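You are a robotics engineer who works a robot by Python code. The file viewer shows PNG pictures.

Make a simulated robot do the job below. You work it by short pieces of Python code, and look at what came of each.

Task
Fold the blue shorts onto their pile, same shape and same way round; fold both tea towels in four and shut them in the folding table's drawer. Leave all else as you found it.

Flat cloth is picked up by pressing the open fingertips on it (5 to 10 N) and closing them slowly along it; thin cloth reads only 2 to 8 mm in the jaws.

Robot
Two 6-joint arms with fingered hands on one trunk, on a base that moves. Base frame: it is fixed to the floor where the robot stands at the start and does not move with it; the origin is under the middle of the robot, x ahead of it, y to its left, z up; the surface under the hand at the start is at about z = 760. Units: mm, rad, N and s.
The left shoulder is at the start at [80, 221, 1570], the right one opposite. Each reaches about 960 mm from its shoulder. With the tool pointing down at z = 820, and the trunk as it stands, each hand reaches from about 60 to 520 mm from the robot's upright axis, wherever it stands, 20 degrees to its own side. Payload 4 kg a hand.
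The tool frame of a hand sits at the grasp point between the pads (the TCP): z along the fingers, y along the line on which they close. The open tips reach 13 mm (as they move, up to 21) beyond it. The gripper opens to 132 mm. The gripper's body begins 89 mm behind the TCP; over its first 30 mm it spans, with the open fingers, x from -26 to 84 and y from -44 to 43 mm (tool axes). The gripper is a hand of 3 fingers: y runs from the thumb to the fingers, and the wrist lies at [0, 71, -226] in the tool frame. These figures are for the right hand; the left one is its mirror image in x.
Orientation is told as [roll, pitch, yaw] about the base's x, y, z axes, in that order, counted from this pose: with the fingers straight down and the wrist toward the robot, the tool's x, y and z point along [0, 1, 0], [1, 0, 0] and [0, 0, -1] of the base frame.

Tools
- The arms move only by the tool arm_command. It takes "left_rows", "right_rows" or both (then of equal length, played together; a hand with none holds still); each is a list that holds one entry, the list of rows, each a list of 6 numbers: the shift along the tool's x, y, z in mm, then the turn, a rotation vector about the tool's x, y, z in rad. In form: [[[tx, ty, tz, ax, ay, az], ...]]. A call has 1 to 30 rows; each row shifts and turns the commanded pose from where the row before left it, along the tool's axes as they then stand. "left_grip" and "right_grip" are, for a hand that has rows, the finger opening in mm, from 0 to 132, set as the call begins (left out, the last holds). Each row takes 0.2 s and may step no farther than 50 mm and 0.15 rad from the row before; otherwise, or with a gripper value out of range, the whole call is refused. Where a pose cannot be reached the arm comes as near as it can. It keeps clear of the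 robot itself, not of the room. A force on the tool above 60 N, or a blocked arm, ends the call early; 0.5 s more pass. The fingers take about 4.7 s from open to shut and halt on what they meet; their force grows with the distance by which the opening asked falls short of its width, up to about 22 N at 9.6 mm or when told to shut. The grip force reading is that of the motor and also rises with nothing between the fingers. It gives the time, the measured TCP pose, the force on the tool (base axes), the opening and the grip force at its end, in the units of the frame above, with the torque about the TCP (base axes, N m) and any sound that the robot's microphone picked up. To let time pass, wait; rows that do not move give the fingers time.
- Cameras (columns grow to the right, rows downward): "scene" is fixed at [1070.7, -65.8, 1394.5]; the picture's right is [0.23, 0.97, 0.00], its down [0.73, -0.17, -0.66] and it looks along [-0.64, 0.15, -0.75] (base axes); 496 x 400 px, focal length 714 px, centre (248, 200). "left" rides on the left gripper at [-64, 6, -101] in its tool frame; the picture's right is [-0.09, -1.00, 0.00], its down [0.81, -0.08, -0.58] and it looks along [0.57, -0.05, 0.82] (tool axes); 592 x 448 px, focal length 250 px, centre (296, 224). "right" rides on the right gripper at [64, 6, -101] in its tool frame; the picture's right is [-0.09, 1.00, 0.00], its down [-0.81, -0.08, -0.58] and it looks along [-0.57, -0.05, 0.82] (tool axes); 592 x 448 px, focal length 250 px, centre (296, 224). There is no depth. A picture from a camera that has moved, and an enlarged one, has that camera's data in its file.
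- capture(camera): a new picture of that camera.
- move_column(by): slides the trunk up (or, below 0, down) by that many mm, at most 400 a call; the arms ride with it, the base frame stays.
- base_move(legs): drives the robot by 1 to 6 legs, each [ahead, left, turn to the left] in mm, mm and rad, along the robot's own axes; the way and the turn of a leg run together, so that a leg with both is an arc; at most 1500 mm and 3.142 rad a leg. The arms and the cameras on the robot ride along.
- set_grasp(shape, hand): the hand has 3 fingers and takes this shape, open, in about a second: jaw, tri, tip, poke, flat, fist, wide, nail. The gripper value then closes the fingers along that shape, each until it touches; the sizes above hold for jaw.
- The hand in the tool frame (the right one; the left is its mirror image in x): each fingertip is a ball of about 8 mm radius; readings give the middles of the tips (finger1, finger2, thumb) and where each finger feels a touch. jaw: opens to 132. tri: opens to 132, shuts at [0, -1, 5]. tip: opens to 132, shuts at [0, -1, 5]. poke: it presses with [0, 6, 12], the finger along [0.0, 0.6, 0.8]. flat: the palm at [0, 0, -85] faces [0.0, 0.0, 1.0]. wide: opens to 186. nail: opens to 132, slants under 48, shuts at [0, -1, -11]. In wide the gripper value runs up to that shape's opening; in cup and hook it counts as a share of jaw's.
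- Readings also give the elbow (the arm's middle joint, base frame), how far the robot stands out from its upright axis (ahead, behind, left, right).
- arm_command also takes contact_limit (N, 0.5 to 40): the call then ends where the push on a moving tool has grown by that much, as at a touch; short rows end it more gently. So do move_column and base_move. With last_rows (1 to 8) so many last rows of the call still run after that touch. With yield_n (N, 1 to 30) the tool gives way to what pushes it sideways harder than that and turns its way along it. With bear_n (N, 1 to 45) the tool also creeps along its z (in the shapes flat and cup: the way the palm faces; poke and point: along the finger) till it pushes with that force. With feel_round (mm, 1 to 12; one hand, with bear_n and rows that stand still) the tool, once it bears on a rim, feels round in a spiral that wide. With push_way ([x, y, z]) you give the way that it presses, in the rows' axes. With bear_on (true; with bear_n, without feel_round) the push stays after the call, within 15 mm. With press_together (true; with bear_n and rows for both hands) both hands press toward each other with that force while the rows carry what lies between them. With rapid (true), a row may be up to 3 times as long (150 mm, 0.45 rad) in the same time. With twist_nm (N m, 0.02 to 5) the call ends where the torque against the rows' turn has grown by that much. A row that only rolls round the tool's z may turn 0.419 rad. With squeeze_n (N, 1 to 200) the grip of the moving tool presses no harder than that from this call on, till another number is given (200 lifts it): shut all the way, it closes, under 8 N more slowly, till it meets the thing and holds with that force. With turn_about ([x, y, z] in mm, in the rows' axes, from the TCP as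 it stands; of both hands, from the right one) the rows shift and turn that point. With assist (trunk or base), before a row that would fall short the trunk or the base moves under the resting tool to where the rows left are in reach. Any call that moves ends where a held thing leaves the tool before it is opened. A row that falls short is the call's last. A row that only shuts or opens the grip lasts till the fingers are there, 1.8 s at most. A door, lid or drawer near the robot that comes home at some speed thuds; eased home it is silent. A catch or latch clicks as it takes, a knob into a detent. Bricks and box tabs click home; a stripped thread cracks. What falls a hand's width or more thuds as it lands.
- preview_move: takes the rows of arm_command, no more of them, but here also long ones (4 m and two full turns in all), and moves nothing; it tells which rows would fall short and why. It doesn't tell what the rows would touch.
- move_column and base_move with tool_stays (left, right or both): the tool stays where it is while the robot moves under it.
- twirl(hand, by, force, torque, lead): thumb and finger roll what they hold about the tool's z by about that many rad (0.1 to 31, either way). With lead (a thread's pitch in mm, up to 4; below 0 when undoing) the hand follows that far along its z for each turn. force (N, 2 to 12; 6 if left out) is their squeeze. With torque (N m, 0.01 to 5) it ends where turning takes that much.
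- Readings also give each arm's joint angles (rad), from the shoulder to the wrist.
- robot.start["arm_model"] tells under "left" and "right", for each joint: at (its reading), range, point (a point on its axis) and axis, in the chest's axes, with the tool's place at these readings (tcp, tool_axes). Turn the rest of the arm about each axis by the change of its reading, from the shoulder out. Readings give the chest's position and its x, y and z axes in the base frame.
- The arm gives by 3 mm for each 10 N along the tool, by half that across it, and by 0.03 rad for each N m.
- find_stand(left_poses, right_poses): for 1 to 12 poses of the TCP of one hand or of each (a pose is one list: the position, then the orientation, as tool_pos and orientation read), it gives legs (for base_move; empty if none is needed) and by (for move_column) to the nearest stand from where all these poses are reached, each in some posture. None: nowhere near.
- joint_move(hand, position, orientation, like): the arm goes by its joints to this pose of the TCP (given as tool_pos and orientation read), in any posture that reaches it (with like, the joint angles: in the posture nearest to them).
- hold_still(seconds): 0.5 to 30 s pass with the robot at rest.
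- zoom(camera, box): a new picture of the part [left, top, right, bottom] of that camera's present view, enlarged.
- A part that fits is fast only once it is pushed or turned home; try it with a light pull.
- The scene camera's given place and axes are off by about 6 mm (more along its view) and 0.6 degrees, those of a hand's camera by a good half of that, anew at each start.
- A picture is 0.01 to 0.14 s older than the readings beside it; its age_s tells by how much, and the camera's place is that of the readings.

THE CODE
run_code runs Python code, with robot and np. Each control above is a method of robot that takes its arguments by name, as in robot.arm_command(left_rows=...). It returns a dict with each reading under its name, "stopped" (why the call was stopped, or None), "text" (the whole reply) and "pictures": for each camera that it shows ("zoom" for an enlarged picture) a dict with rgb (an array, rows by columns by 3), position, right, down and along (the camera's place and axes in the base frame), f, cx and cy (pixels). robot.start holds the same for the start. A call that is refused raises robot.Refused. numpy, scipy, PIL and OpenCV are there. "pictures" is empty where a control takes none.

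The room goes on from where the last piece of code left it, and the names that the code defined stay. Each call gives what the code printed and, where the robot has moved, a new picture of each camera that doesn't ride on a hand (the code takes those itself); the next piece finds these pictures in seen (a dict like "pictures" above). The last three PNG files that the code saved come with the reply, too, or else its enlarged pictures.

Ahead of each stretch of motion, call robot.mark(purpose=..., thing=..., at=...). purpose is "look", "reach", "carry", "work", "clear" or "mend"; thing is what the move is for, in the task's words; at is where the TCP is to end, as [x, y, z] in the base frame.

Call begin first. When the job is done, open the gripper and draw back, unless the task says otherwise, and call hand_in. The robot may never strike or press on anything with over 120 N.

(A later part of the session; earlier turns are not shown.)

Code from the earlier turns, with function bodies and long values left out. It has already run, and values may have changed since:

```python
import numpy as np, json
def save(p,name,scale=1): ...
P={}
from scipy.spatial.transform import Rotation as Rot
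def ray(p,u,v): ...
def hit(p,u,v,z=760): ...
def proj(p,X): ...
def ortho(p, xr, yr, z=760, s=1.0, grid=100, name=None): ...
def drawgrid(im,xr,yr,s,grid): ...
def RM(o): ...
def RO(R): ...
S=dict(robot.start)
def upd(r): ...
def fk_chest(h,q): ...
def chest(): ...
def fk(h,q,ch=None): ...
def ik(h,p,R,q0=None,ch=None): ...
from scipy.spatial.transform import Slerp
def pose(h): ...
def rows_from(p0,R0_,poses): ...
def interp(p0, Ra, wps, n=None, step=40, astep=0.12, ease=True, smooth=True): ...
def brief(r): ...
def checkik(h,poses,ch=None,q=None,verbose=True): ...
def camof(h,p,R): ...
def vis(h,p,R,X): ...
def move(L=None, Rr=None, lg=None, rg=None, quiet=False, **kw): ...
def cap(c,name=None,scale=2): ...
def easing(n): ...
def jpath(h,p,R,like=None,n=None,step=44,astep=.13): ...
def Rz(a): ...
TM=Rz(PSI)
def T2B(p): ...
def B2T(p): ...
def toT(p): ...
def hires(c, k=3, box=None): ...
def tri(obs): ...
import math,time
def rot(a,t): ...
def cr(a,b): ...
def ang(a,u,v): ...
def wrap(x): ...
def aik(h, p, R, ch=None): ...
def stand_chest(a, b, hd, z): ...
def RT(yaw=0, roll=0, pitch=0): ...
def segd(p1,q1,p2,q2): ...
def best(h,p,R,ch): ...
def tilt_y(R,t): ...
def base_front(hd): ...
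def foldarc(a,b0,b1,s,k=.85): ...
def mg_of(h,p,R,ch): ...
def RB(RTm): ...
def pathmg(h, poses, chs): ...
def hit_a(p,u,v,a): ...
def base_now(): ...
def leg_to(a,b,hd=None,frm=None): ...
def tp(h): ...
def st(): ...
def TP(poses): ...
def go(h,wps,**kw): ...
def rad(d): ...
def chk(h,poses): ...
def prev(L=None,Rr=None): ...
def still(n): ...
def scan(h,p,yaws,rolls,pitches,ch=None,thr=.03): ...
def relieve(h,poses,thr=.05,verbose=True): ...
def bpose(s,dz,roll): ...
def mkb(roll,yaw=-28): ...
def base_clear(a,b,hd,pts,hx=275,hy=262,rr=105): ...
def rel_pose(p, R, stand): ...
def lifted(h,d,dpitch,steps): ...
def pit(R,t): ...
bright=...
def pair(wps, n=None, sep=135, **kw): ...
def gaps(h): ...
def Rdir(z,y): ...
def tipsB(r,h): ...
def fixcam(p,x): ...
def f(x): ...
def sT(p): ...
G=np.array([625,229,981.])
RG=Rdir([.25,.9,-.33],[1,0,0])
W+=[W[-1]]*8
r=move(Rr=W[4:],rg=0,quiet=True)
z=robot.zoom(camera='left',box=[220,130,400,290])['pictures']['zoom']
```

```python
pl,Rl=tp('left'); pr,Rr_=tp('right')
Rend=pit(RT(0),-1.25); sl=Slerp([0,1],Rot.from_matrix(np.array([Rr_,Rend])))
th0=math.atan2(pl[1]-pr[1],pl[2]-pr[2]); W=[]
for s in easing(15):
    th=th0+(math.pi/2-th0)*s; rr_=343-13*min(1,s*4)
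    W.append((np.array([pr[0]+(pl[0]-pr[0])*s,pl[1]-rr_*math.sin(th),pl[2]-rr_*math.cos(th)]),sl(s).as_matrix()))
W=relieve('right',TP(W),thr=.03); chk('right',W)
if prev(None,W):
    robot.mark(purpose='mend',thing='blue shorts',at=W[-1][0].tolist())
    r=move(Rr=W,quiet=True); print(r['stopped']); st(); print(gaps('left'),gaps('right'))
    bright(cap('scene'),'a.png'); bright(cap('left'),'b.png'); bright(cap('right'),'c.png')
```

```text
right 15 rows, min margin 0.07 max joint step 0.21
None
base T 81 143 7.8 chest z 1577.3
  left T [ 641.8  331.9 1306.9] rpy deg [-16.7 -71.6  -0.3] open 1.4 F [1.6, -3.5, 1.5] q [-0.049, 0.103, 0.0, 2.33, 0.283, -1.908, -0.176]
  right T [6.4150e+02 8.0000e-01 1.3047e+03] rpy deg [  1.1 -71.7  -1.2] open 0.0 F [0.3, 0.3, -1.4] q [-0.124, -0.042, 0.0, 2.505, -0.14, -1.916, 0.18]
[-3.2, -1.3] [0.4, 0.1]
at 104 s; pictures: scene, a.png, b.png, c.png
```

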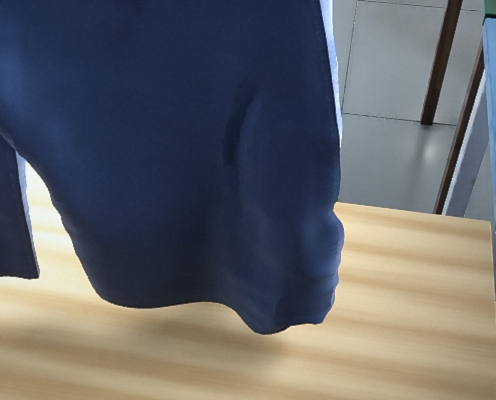

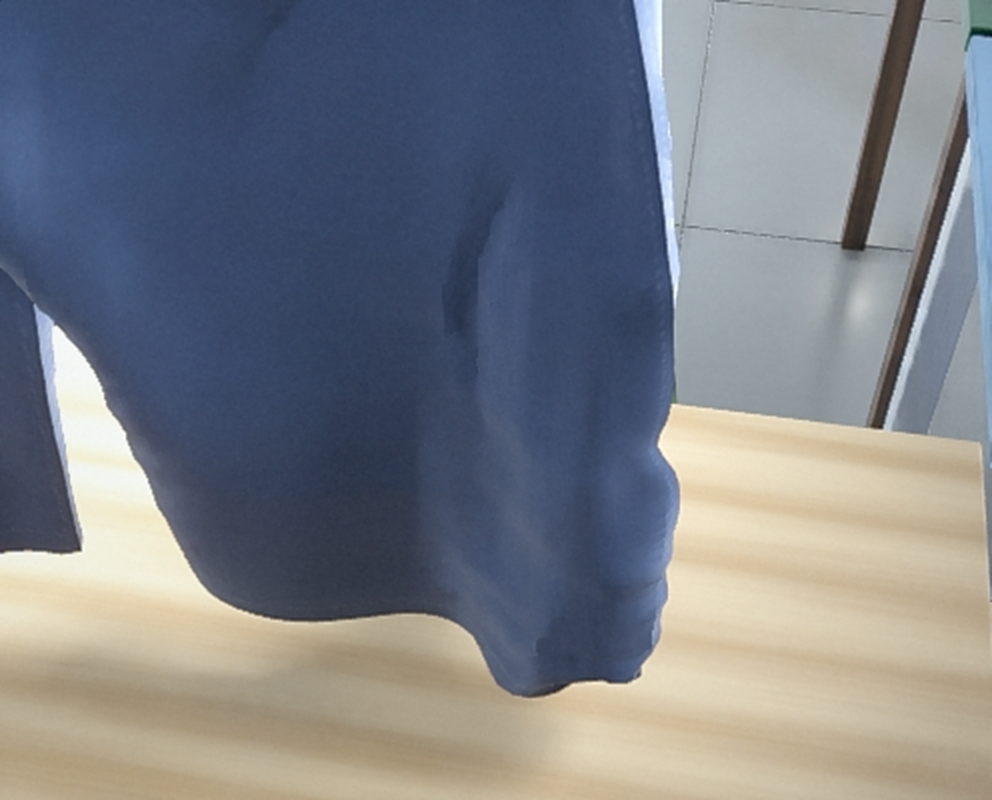

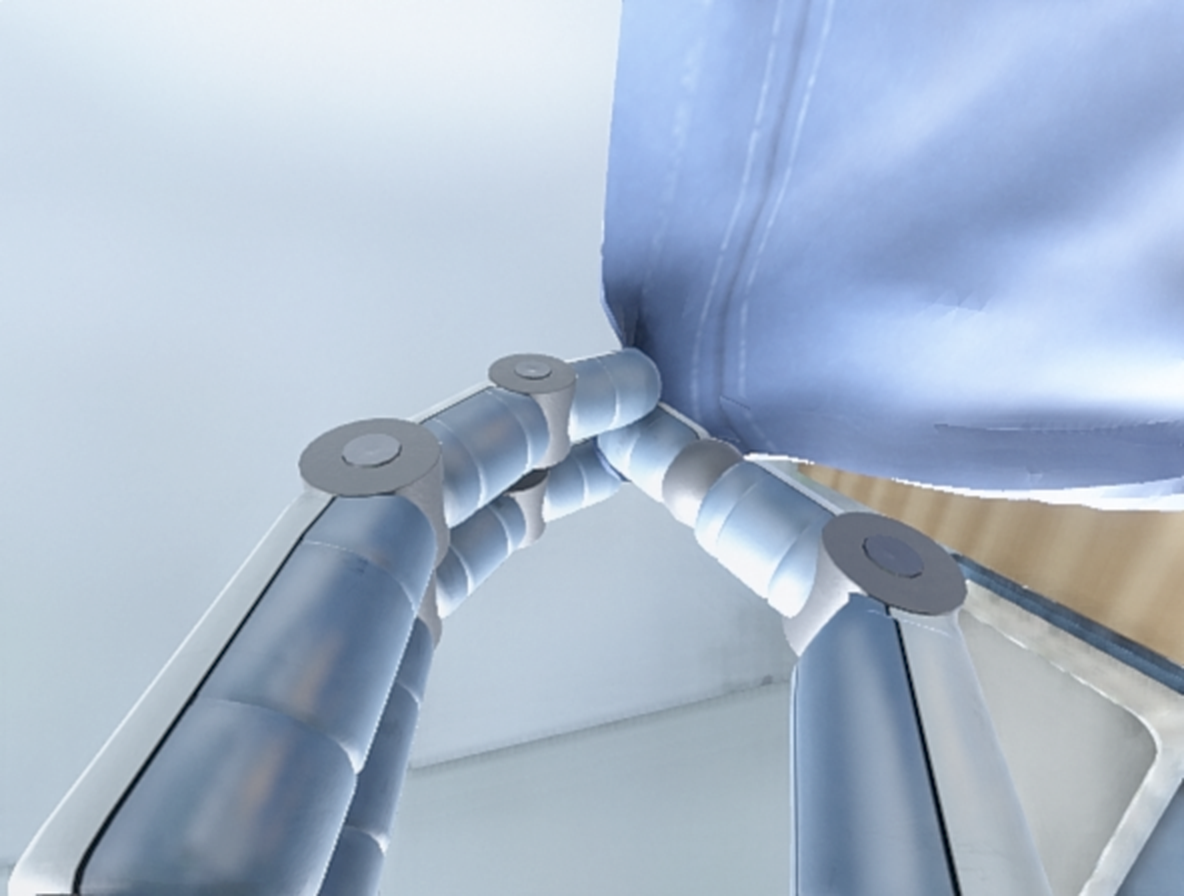

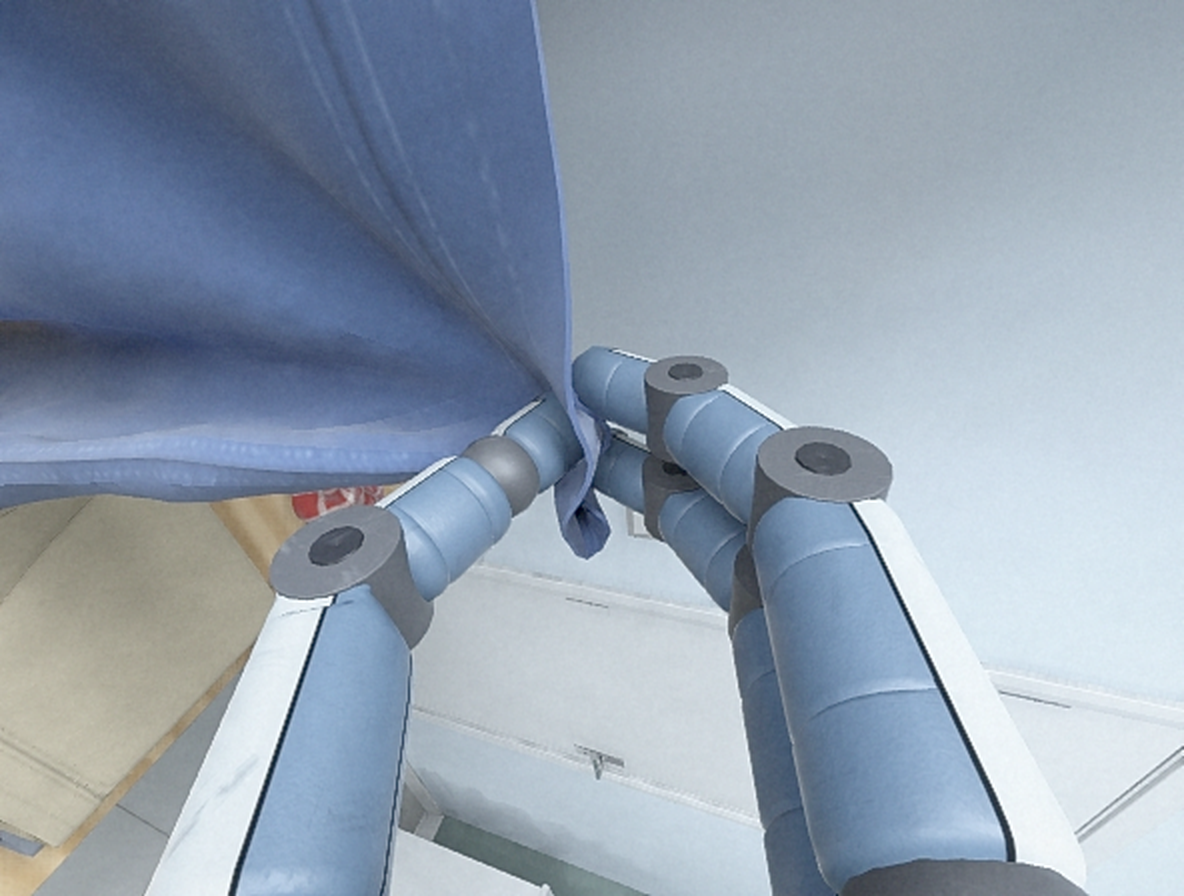

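```python
pl,Rl=tp('left'); pr,Rr_=tp('right')
RGl=Rdir([.3,-.9,-.33],[1,0,0]); sl=Slerp([0,1],Rot.from_matrix(np.array([Rl,RGl])))
WL=[];WR=[]
for s in easing(15):
    c=pr+np.array([0,130,0])*s; th=math.pi/2+(0.39-math.pi/2)*s; rr_=330-5*s
    WL.append((np.array([pl[0]-22*s,c[1]+rr_*math.sin(th),c[2]-rr_*math.cos(th)]),sl(s).as_matrix())); WR.append((c,Rr_))
pe=WL[-1][0]; print(pe)
WL=relieve('left',TP(WL),thr=.03); WR=relieve('right',TP(WR),thr=.03); chk('left',WL); chk('right',WR)
if prev(WL,WR):
    robot.mark(purpose='mend',thing='blue shorts',at=T2B(pe).tolist())
    r=move(L=WL,Rr=WR,quiet=True); print(r['stopped'])
    p1,R1=tp('left')
    W2=TP([(p1,R1)]*2+[(p1-R1[:,2]*4,R1)])+relieve('left',TP(interp(p1-R1[:,2]*4,R1,[(p1-R1[:,2]*85+[10,0,-15],R1)],n=7)),thr=.02)
    chk('left',W2)
    if prev(W2,None):
        r=move(L=W2,lg=70,quiet=True); print(r['stopped']); st()
        P['s14']=cap('scene'); P['l14']=cap('left'); bright(P['s14'],'a.png',g=.7); bright(P['l14'],'b.png')
```

```text
[ 619.77605226  254.36707434 1004.10455555]
left lean added [0, 0, 0, 0, 0, 0, 0, 0, 0, 0, np.float64(0.0), np.float64(0.01), 0, 0, 0]
left 15 rows, min margin 0.03 max joint step 0.18
right 15 rows, min margin 0.06 max joint step 0.03
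None
left lean added [0, np.float64(0.05), np.float64(0.1), np.float64(0.14), np.float64(0.19), np.float64(0.22), np.float64(0.23)]
left 10 rows, min margin 0.02 max joint step 0.12
None
base T 81 143 7.8 chest z 1577.3
  left T [ 603.9  331.7 1017.2] rpy deg [-66.5 -14.2  25.2] open 70.4 F [2.9, -2.6, 2.7] q [0.243, 0.246, 0.0, 1.14, 0.939, -1.993, -0.407]
  right T [ 640.6  131.9 1304.4] rpy deg [  1.1 -71.8  -1.2] open 0.0 F [-1.2, -3.1, -2.4] q [-0.524, 0.094, 0.0, 2.34, -0.353, -1.953, 0.45]
at 114 s; pictures: scene, a.png, b.png
```

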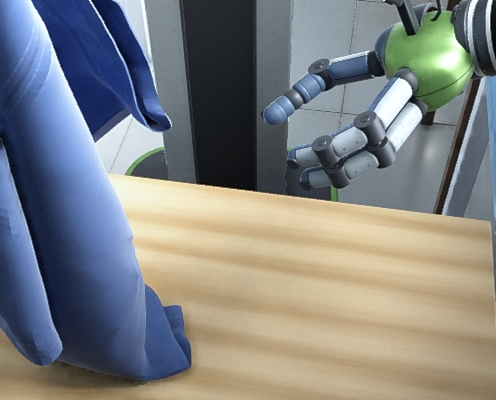

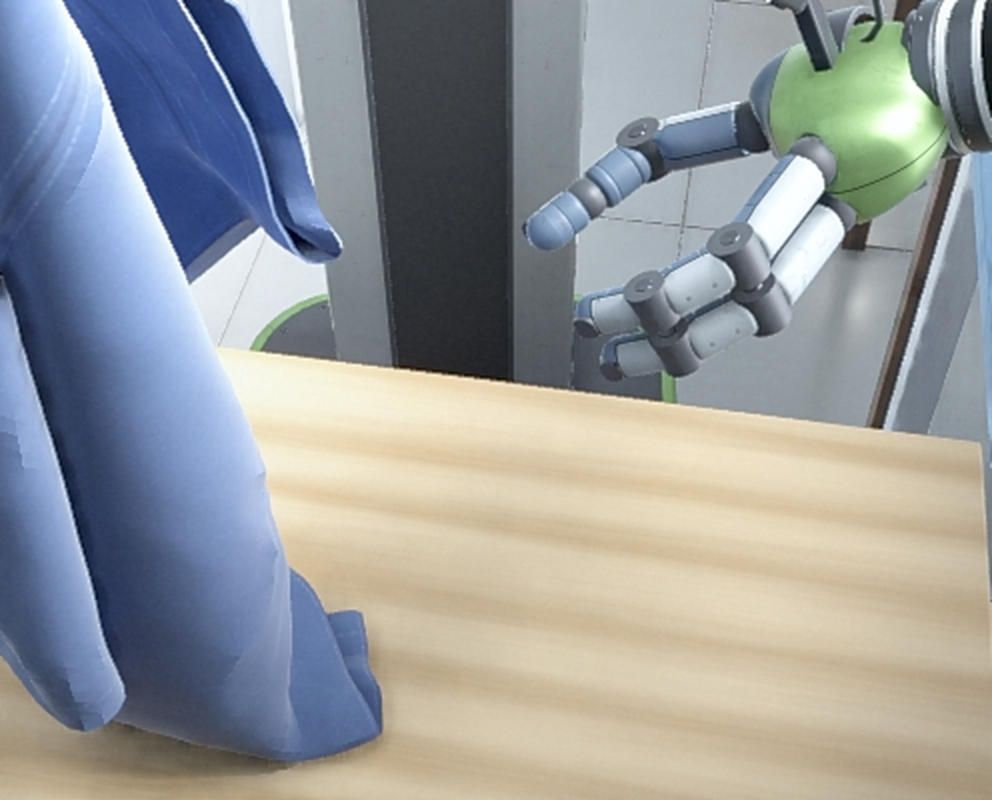

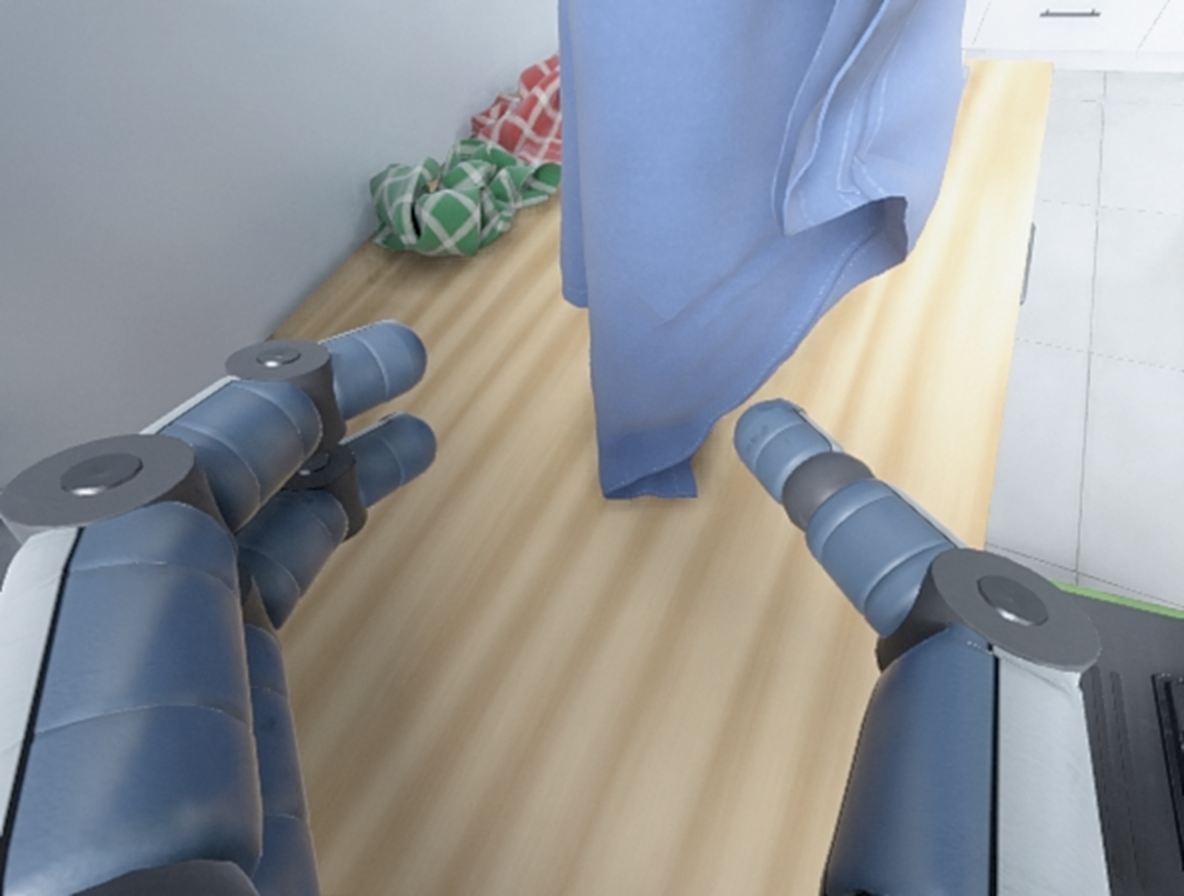

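```python
s=sT(P['s14']); ll=toT(P['l14'])
print(tri([(s,338/2,252/2),(ll,789/2,234/2)]))
print(tri([(s,255/2,225/2),(ll,865/2,203/2)]), tri([(s,190/2,282/2),(ll,905/2,198/2)]))
z=robot.zoom(camera='left',box=[340,10,500,160])['pictures']['zoom']; bright(z,'a.png',g=1,sc=1.8)
z=robot.zoom(camera='scene',box=[60,20,200,160])['pictures']['zoom']; bright(z,'b.png',g=.7,sc=1.8)
```

```text
(array([584.11432507, 224.32285879, 997.13842248]), [1.4, 1.4])
(array([564.18720231, 181.83587157, 986.23097375]), [0.5, 0.5]) (array([555.91727797, 138.84466178, 951.77845323]), [10.7, 10.7])
at 117 s; pictures: a.png, b.png
```

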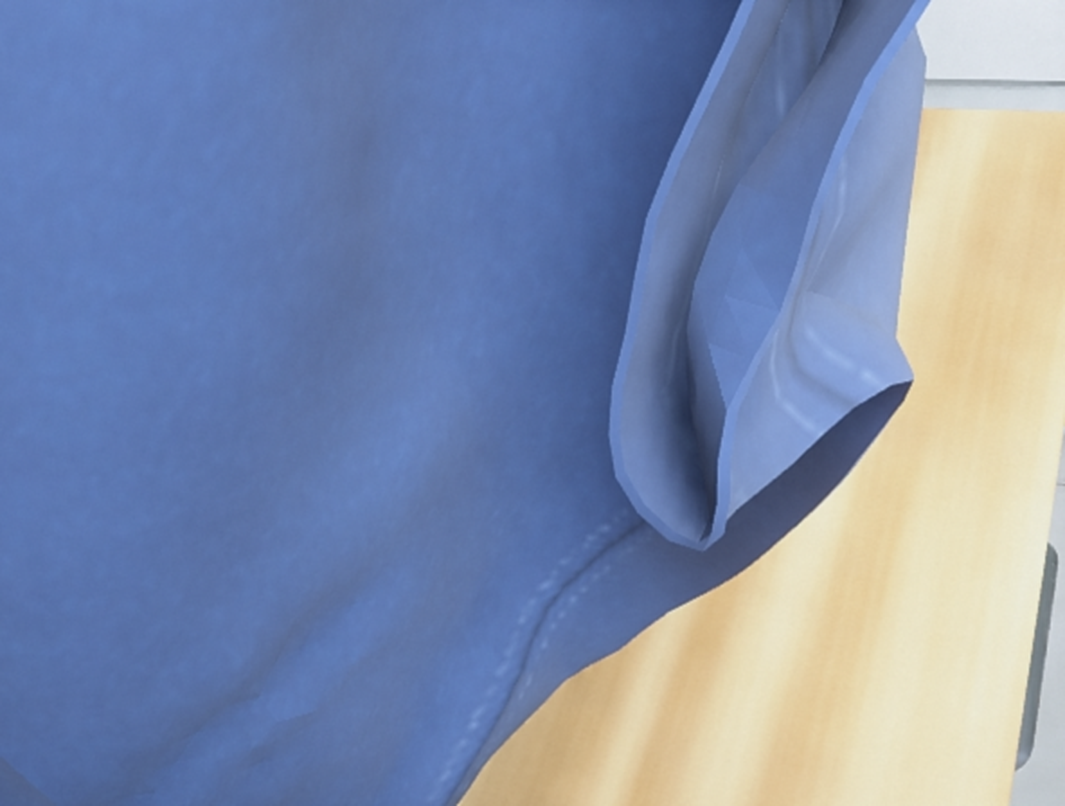

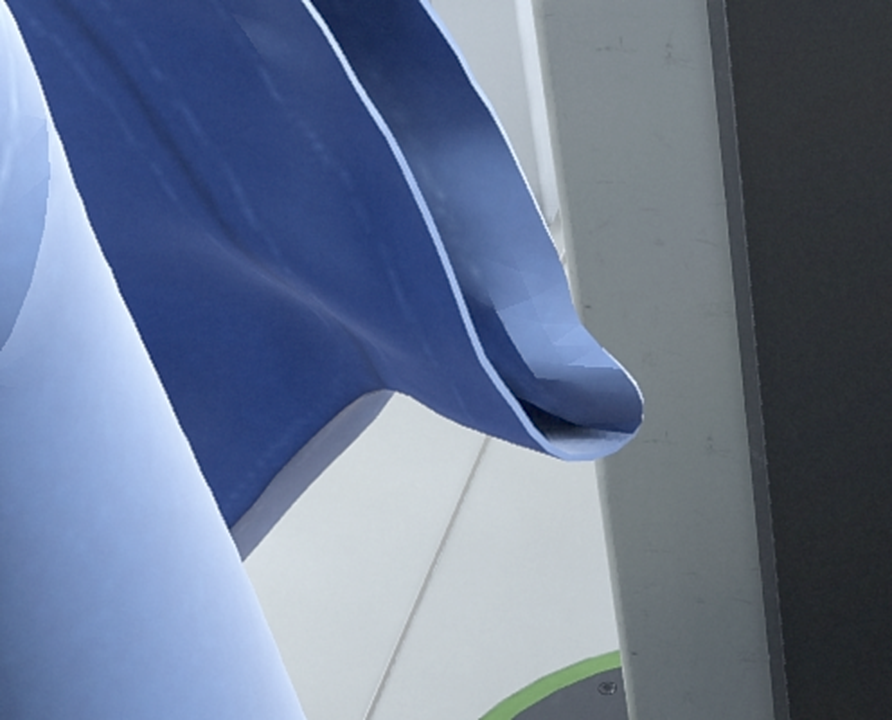

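```python
G=np.array([574,197,1011.])
RGl=Rdir([.12,-.93,-.33],[1,0,0]); print(aik('left',T2B(G),TM@RGl)[0][:2])
W=relieve('left',go('left',[(G-RGl[:,2]*62+[6,0,0],RGl),(G,RGl)],n=10),thr=.02); chk('left',W)
if prev(W,None):
    robot.mark(purpose='mend',thing='blue shorts',at=T2B(G).tolist())
    r=move(L=W,lg=60,quiet=True); print(r['stopped']); st()
    bright(cap('left'),'a.png',g=1)
```

```text
(array([-0.04086575,  0.41531413,  0.        ,  0.77849869,  0.98506192,
       -2.06057677, -0.43897279]), np.float64(-0.053446769912044))
left lean added [np.float64(0.04), np.float64(0.11), np.float64(0.17), np.float64(0.23), np.float64(0.27), np.float64(0.31), np.float64(0.31), np.float64(0.25), np.float64(0.18), np.float64(0.14)]
left 10 rows, min margin 0.02 max joint step 0.11
None
base T 81 143 7.8 chest z 1577.3
  left T [ 573.7  197.  1010.6] rpy deg [-67.9  -7.2  12. ] open 59.7 F [3.1, -2.6, 2.4] q [-0.038, 0.265, 0.0, 1.058, 1.012, -1.993, -0.33]
  right T [ 640.9  131.4 1304.4] rpy deg [  1.1 -71.8  -1.2] open 0.0 F [-1.3, -2.8, -2.3] q [-0.525, 0.094, 0.0, 2.34, -0.353, -1.953, 0.45]
at 120 s; pictures: scene, a.png
```

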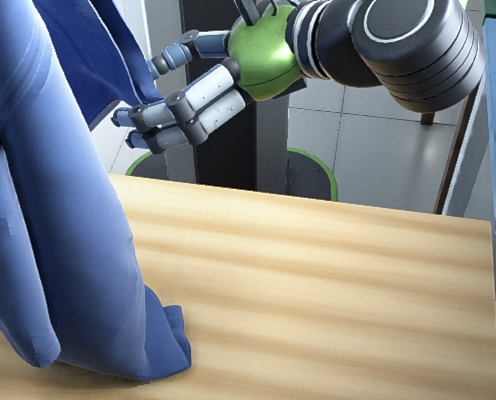

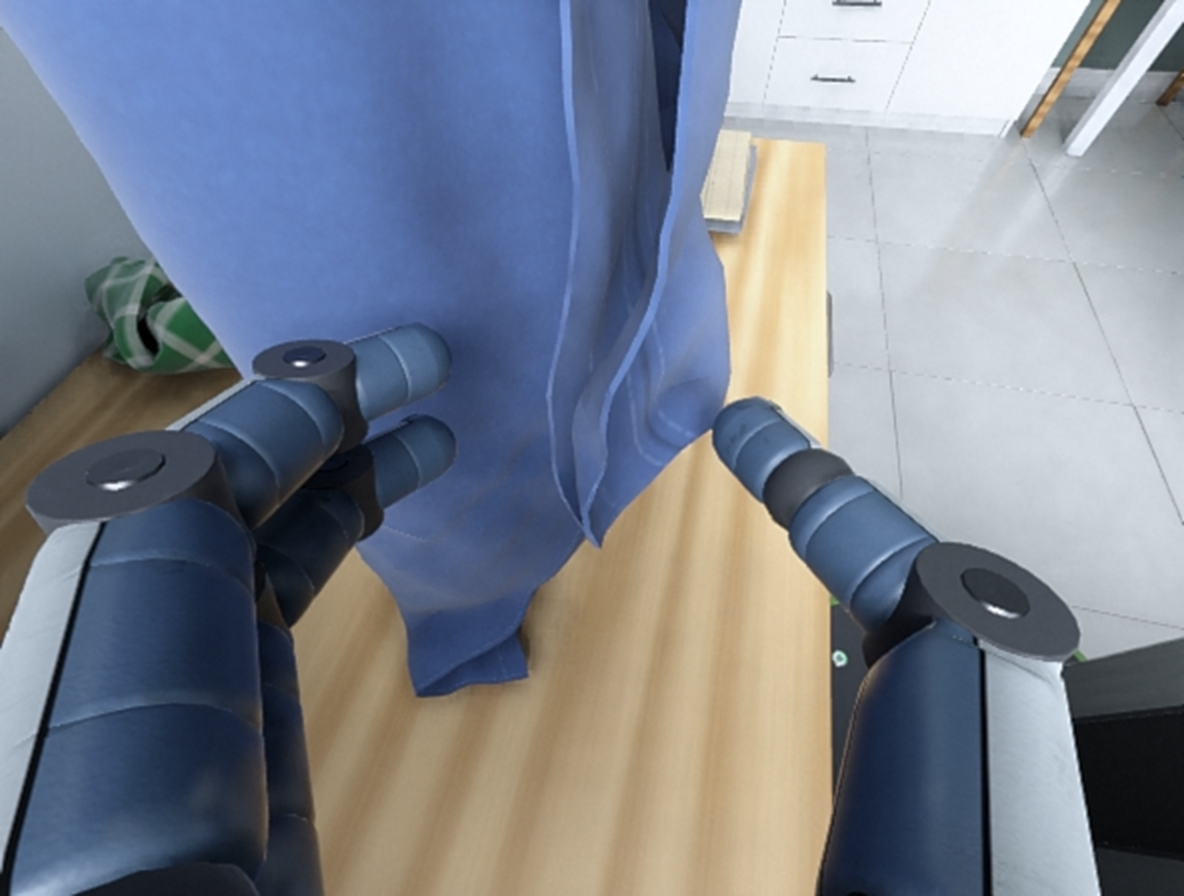

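```python
r=upd(robot.arm_command(left_rows=still(1),left_grip=0)); 
if S['left_opening']>3: r=upd(robot.arm_command(left_rows=still(3)))
print(S['left_opening'],S['left_gripper_force'],gaps('left'),gaps('right'))
bright(cap('left'),'a.png',g=1)
pl,Rl=tp('left'); pr,Rr_=tp('right')
Rend=pit(RT(0),-1.25); sl=Slerp([0,1],Rot.from_matrix(np.array([Rl,Rend])))
th0=math.atan2(pl[1]-pr[1],pr[2]-pl[2]); r0_=math.hypot(pl[1]-pr[1],pr[2]-pl[2]); print(r0_)
WL=[];WR=[]
for s in easing(16):
    c=pr+np.array([15,-85,0])*s; th=th0+(math.pi/2-th0)*s; rr_=r0_+(335-r0_)*s
    WL.append((np.array([pl[0]+(pr[0]+15-pl[0])*s,c[1]+rr_*math.sin(th),c[2]-rr_*math.cos(th)]),sl(s).as_matrix())); WR.append((c,Rr_))
WL=relieve('left',TP(WL),thr=.03); WR=relieve('right',TP(WR),thr=.03); chk('left',WL); chk('right',WR)
if prev(WL,WR):
    r=move(L=WL,Rr=WR,quiet=True); print(r['stopped']); st(); print(gaps('left'),gaps('right'))
    bright(cap('left'),'b.png'); bright(cap('right'),'c.png')
```

```text
0.0 22.2 [2.0, 1.5] [0.4, 0.1]
300.6992905739173
left lean added [np.float64(0.01), 0, 0, 0, 0, 0, 0, 0, 0, 0, 0, 0, 0, 0, 0, 0]
left 16 rows, min margin 0.03 max joint step 0.12
right 16 rows, min margin 0.06 max joint step 0.02
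None
base T 81 143 7.8 chest z 1577.3
  left T [ 655.   378.3 1304.2] rpy deg [ -0.1 -71.9  -0. ] open 0.0 F [-1.9, -8.9, 0.7] q [-0.106, 0.106, 0.0, 2.323, 0.017, -1.871, -0.019]
  right T [ 656.8   49.7 1305.1] rpy deg [  1.6 -71.8  -1.3] open 0.0 F [3.2, 6.7, -1.0] q [-0.267, 0.03, 0.0, 2.423, -0.211, -1.922, 0.272]
[1.4, 1.8] [0.4, 0.1]
at 130 s; pictures: scene, a.png, b.png, c.png
```

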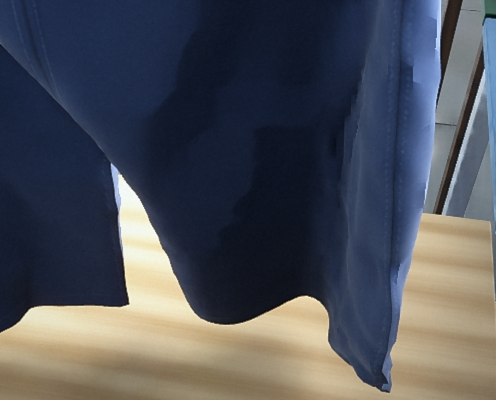

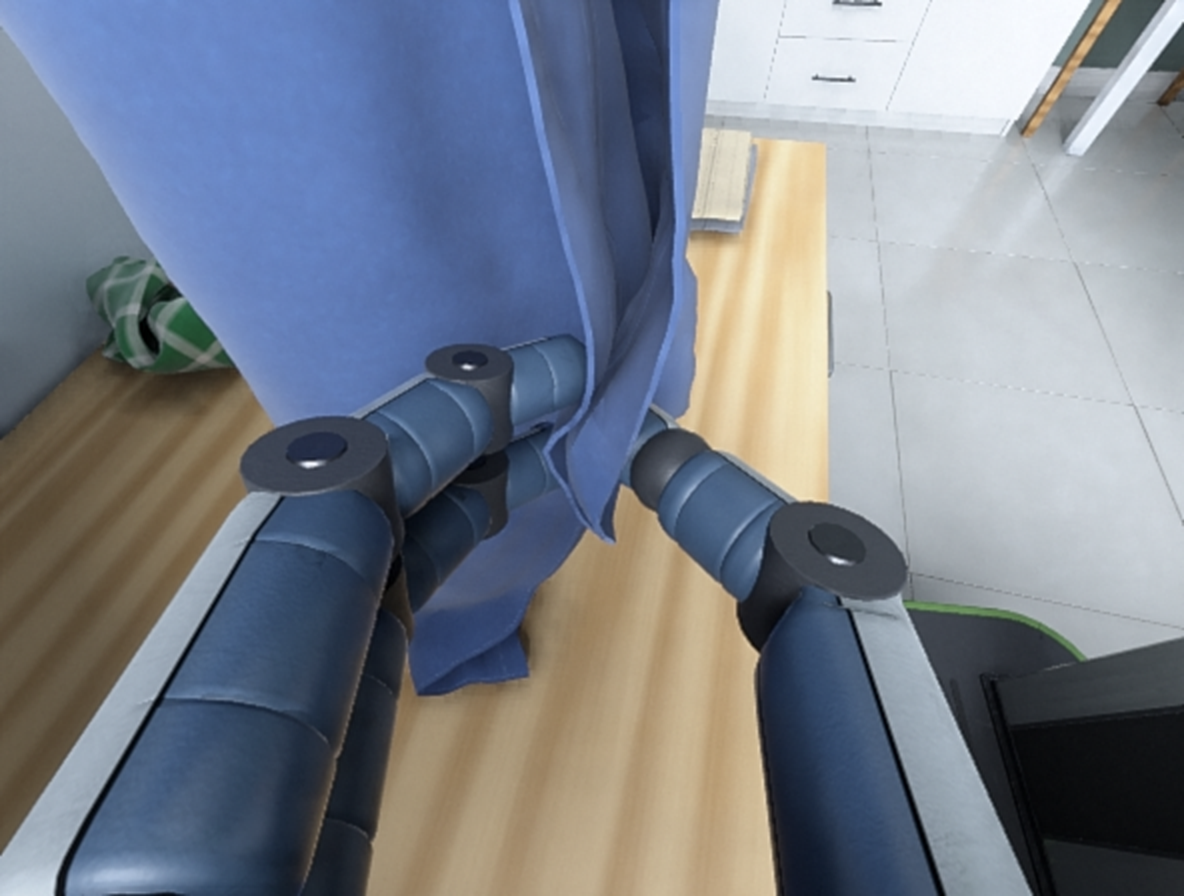

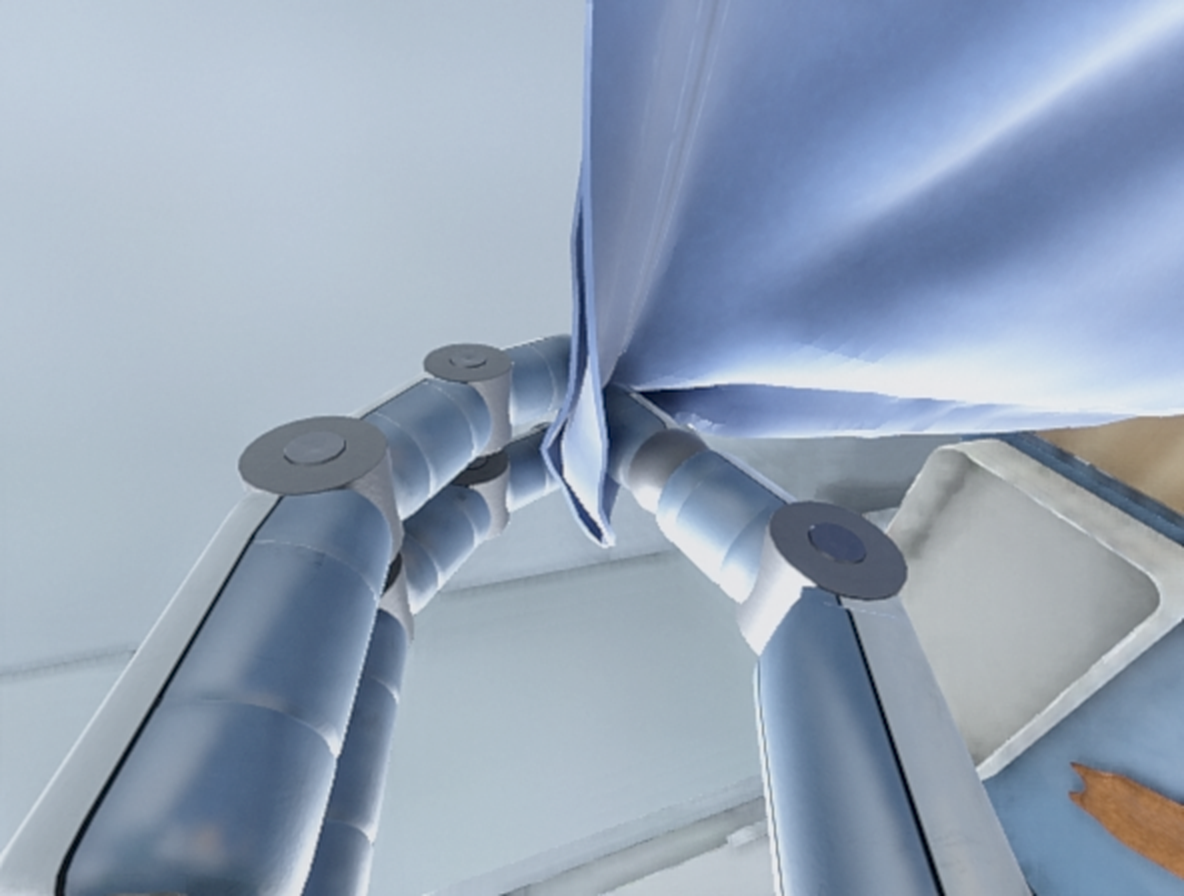

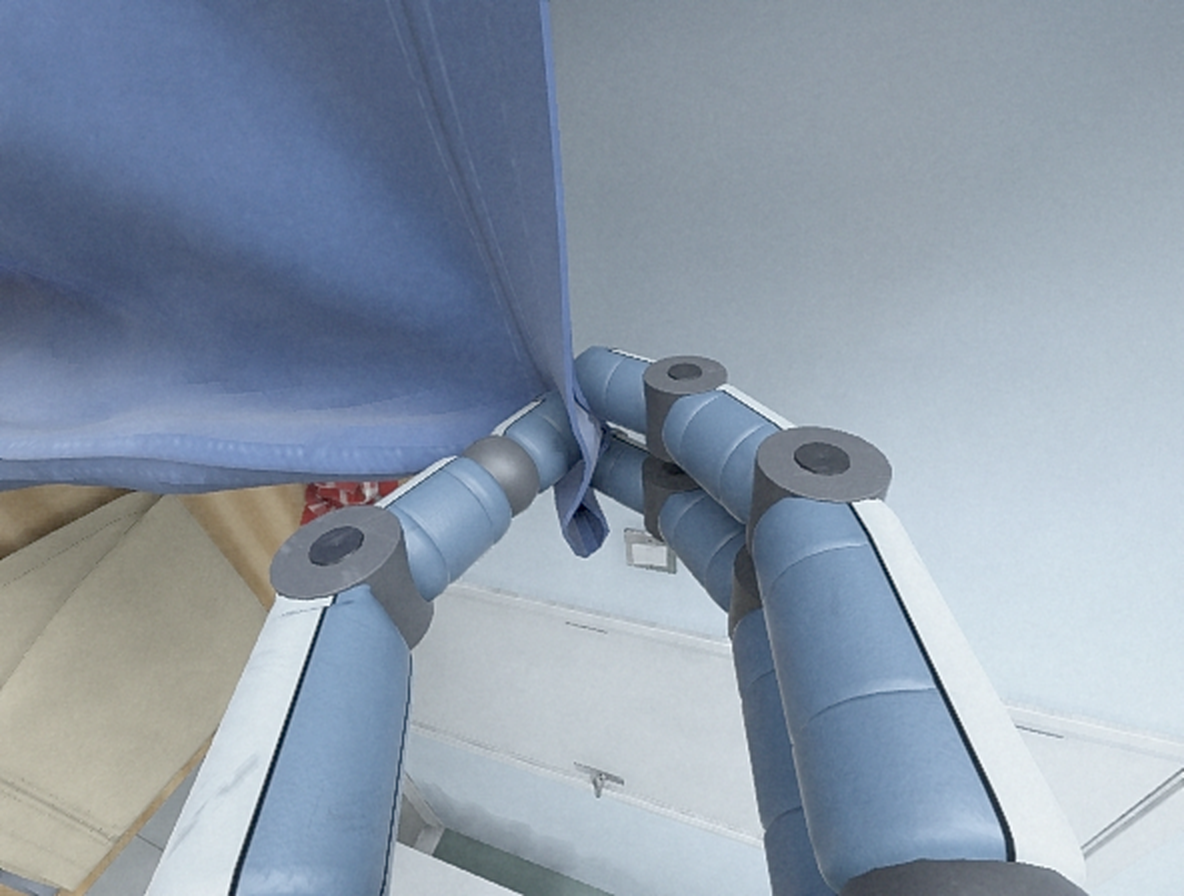

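```python
def pair2(wps,sep,n=None,RLb=None,RRb=None,**kw):
    # wps: (a, centre b, z, pitch)
    RLb=RT(0) if RLb is None else RLb; RRb=RT(0) if RRb is None else RRb
    L=go('left',[([a,b+sep/2,z],pit(RLb,t)) for a,b,z,t in wps],n=n,**kw); R=go('right',[([a,b-sep/2,z],pit(RRb,t)) for a,b,z,t in wps],n=len(L),**kw)
    return relieve('left',L,thr=.03),relieve('right',R,thr=.03)
WL,WR=pair2([(740,220,1292,-1.22),(860,224,1250,-1.15),(915,225,1228,-1.1)],322,n=13)
chk('left',WL); chk('right',WR)
if prev(WL,WR):
    robot.mark(purpose='mend',thing='blue shorts',at=T2B([915,64,1228]).tolist())
    r=move(L=WL,Rr=WR,quiet=True); print(r['stopped']); st()
    WL,WR=pair2([(903,225,1195,-1.08),(850,225,1140,-1.03),(650,225,945,-.85)],322,n=16)
    chk('left',WL); chk('right',WR)
    if prev(WL,WR):
        r=move(L=WL,Rr=WR,quiet=True); print(r['stopped']); st()
        bright(cap('left'),'a.png'); bright(cap('right'),'b.png')
```

```text
left 13 rows, min margin 0.15 max joint step 0.13
right 13 rows, min margin 0.09 max joint step 0.11
None
base T 81 143 7.8 chest z 1577.3
  left T [ 914.   387.2 1227. ] rpy deg [ -0.2 -62.9   0.4] open 0.0 F [-0.4, -5.8, 0.8] q [-0.108, 0.716, 0.0, 1.189, 0.01, -1.501, -0.021]
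  right T [ 914.    61.7 1228.1] rpy deg [  0. -63.  -0.] open 0.0 F [1.1, 3.0, -1.4] q [-0.096, 0.588, 0.0, 1.419, -0.089, -1.609, 0.208]
left 16 rows, min margin 0.52 max joint step 0.06
right 16 rows, min margin 0.42 max joint step 0.06
None
base T 81 143 7.8 chest z 1577.3
  left T [650.5 388.3 946.3] rpy deg [  0.  -48.8  -0.3] open 0.0 F [-0.2, -5.1, 0.8] q [-0.086, 0.047, 0.0, 1.471, 0.009, -1.363, -0.056]
  right T [650.6  63.5 946. ] rpy deg [  0.2 -49.   -0.1] open 0.0 F [1.4, 1.9, -0.4] q [-0.236, -0.047, 0.0, 1.576, -0.056, -1.379, 0.375]
at 140 s; pictures: scene, a.png, b.png
```

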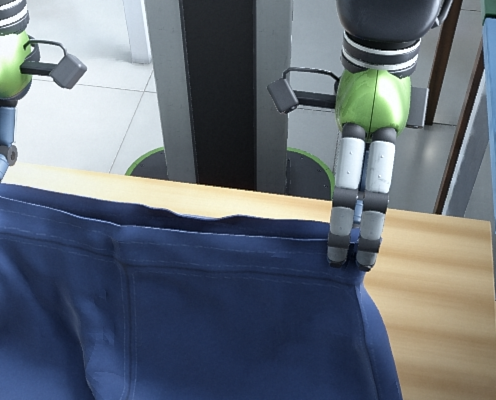

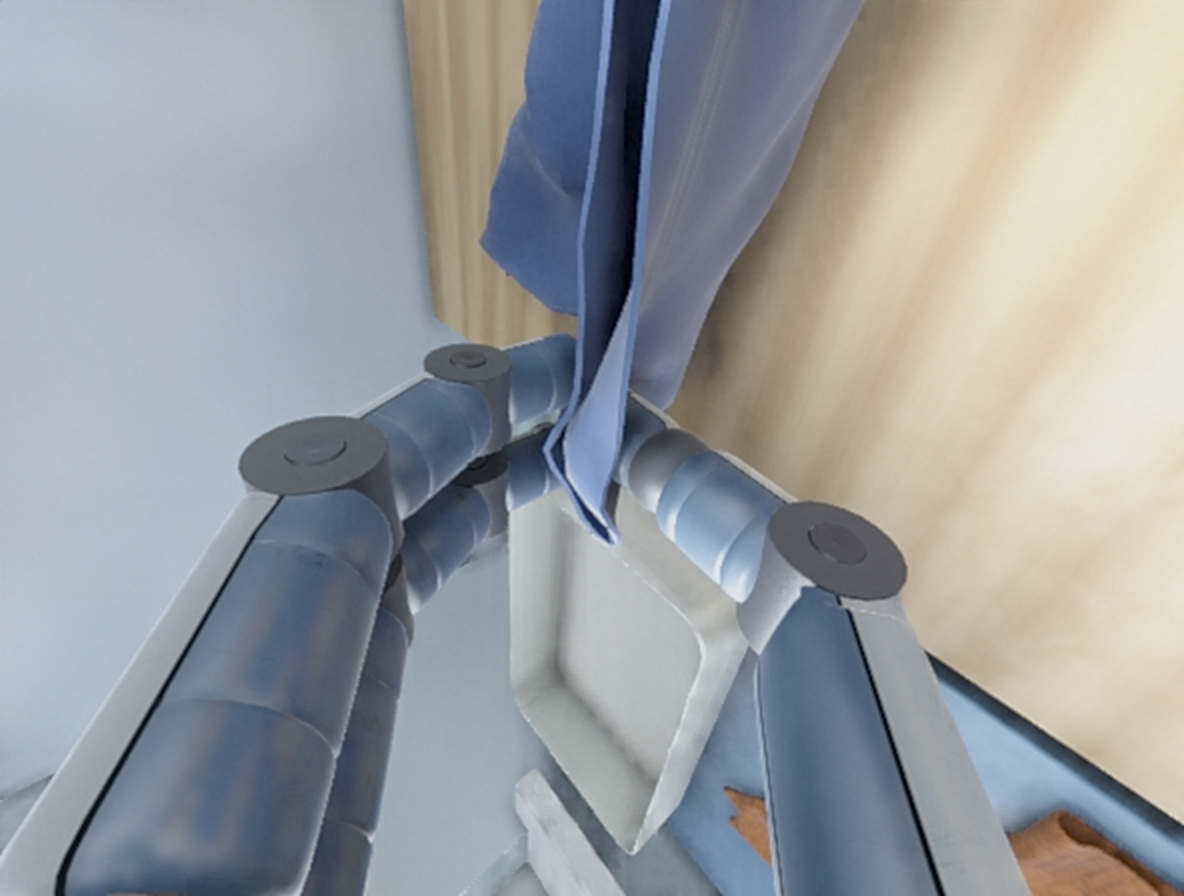

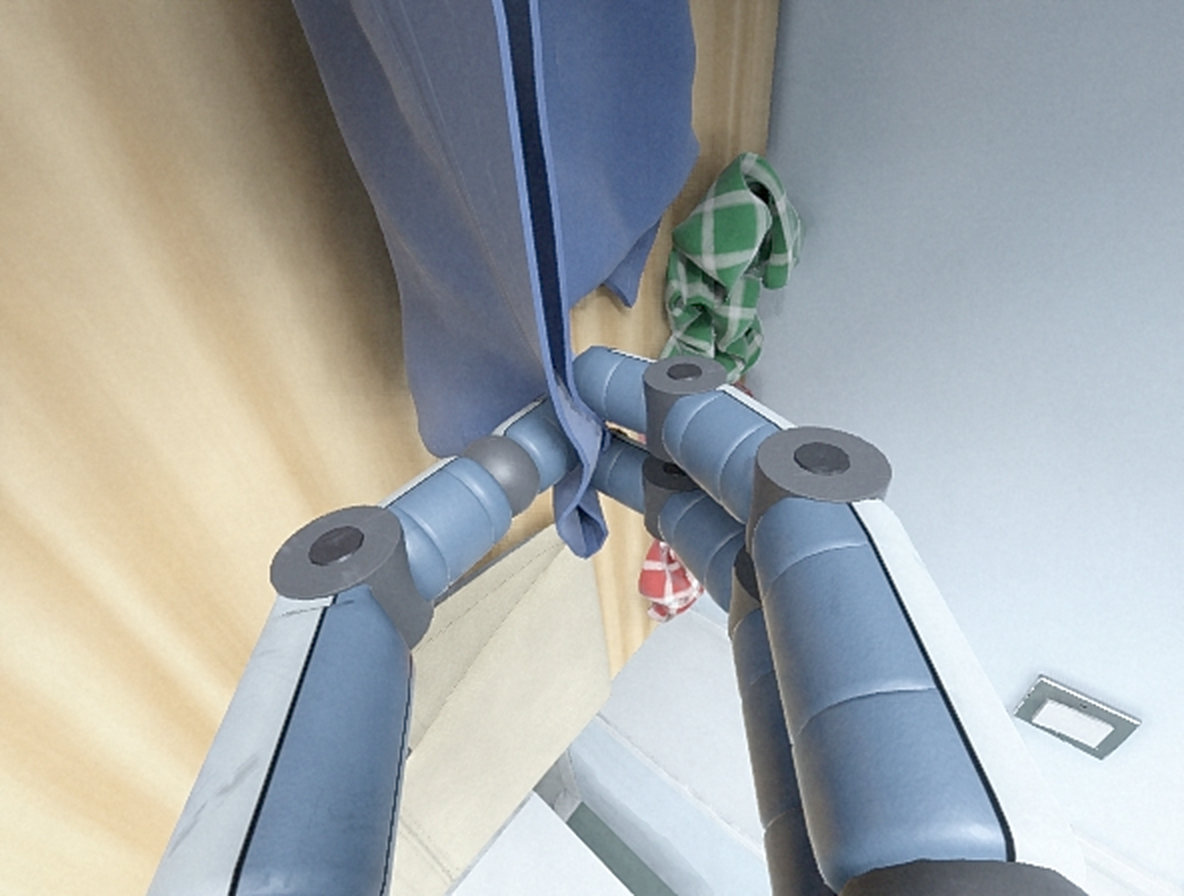

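```python
WL,WR=pair2([(520,225,830,-.76),(468,225,793,-.72)],324,n=11)
chk('left',WL); chk('right',WR)
if prev(WL,WR):
    r=move(L=WL,Rr=WR,quiet=True); print(r['stopped']); st()
    P['l15']=cap('left');P['r15']=cap('right');bright(P['l15'],'a.png'); bright(P['r15'],'b.png')
    ortho(sT(cap('scene')),(400,760),(-80,600),z=768,s=1.6,grid=20,name='c.png');
```

```text
left 11 rows, min margin 0.66 max joint step 0.03
right 11 rows, min margin 0.64 max joint step 0.03
None
base T 81 143 7.8 chest z 1577.3
  left T [468.2 386.  793.9] rpy deg [  0.2 -41.2  -0.1] open 0.0 F [0.1, -4.9, 1.2] q [-0.07, -0.215, 0.0, 1.304, -0.002, -1.066, -0.065]
  right T [468.   62.1 794.8] rpy deg [  0.2 -41.4  -0.4] open 0.0 F [1.4, 1.9, -0.2] q [-0.487, -0.262, 0.0, 1.344, -0.016, -1.059, 0.634]
at 146 s; pictures: scene, a.png, b.png, c.png
```

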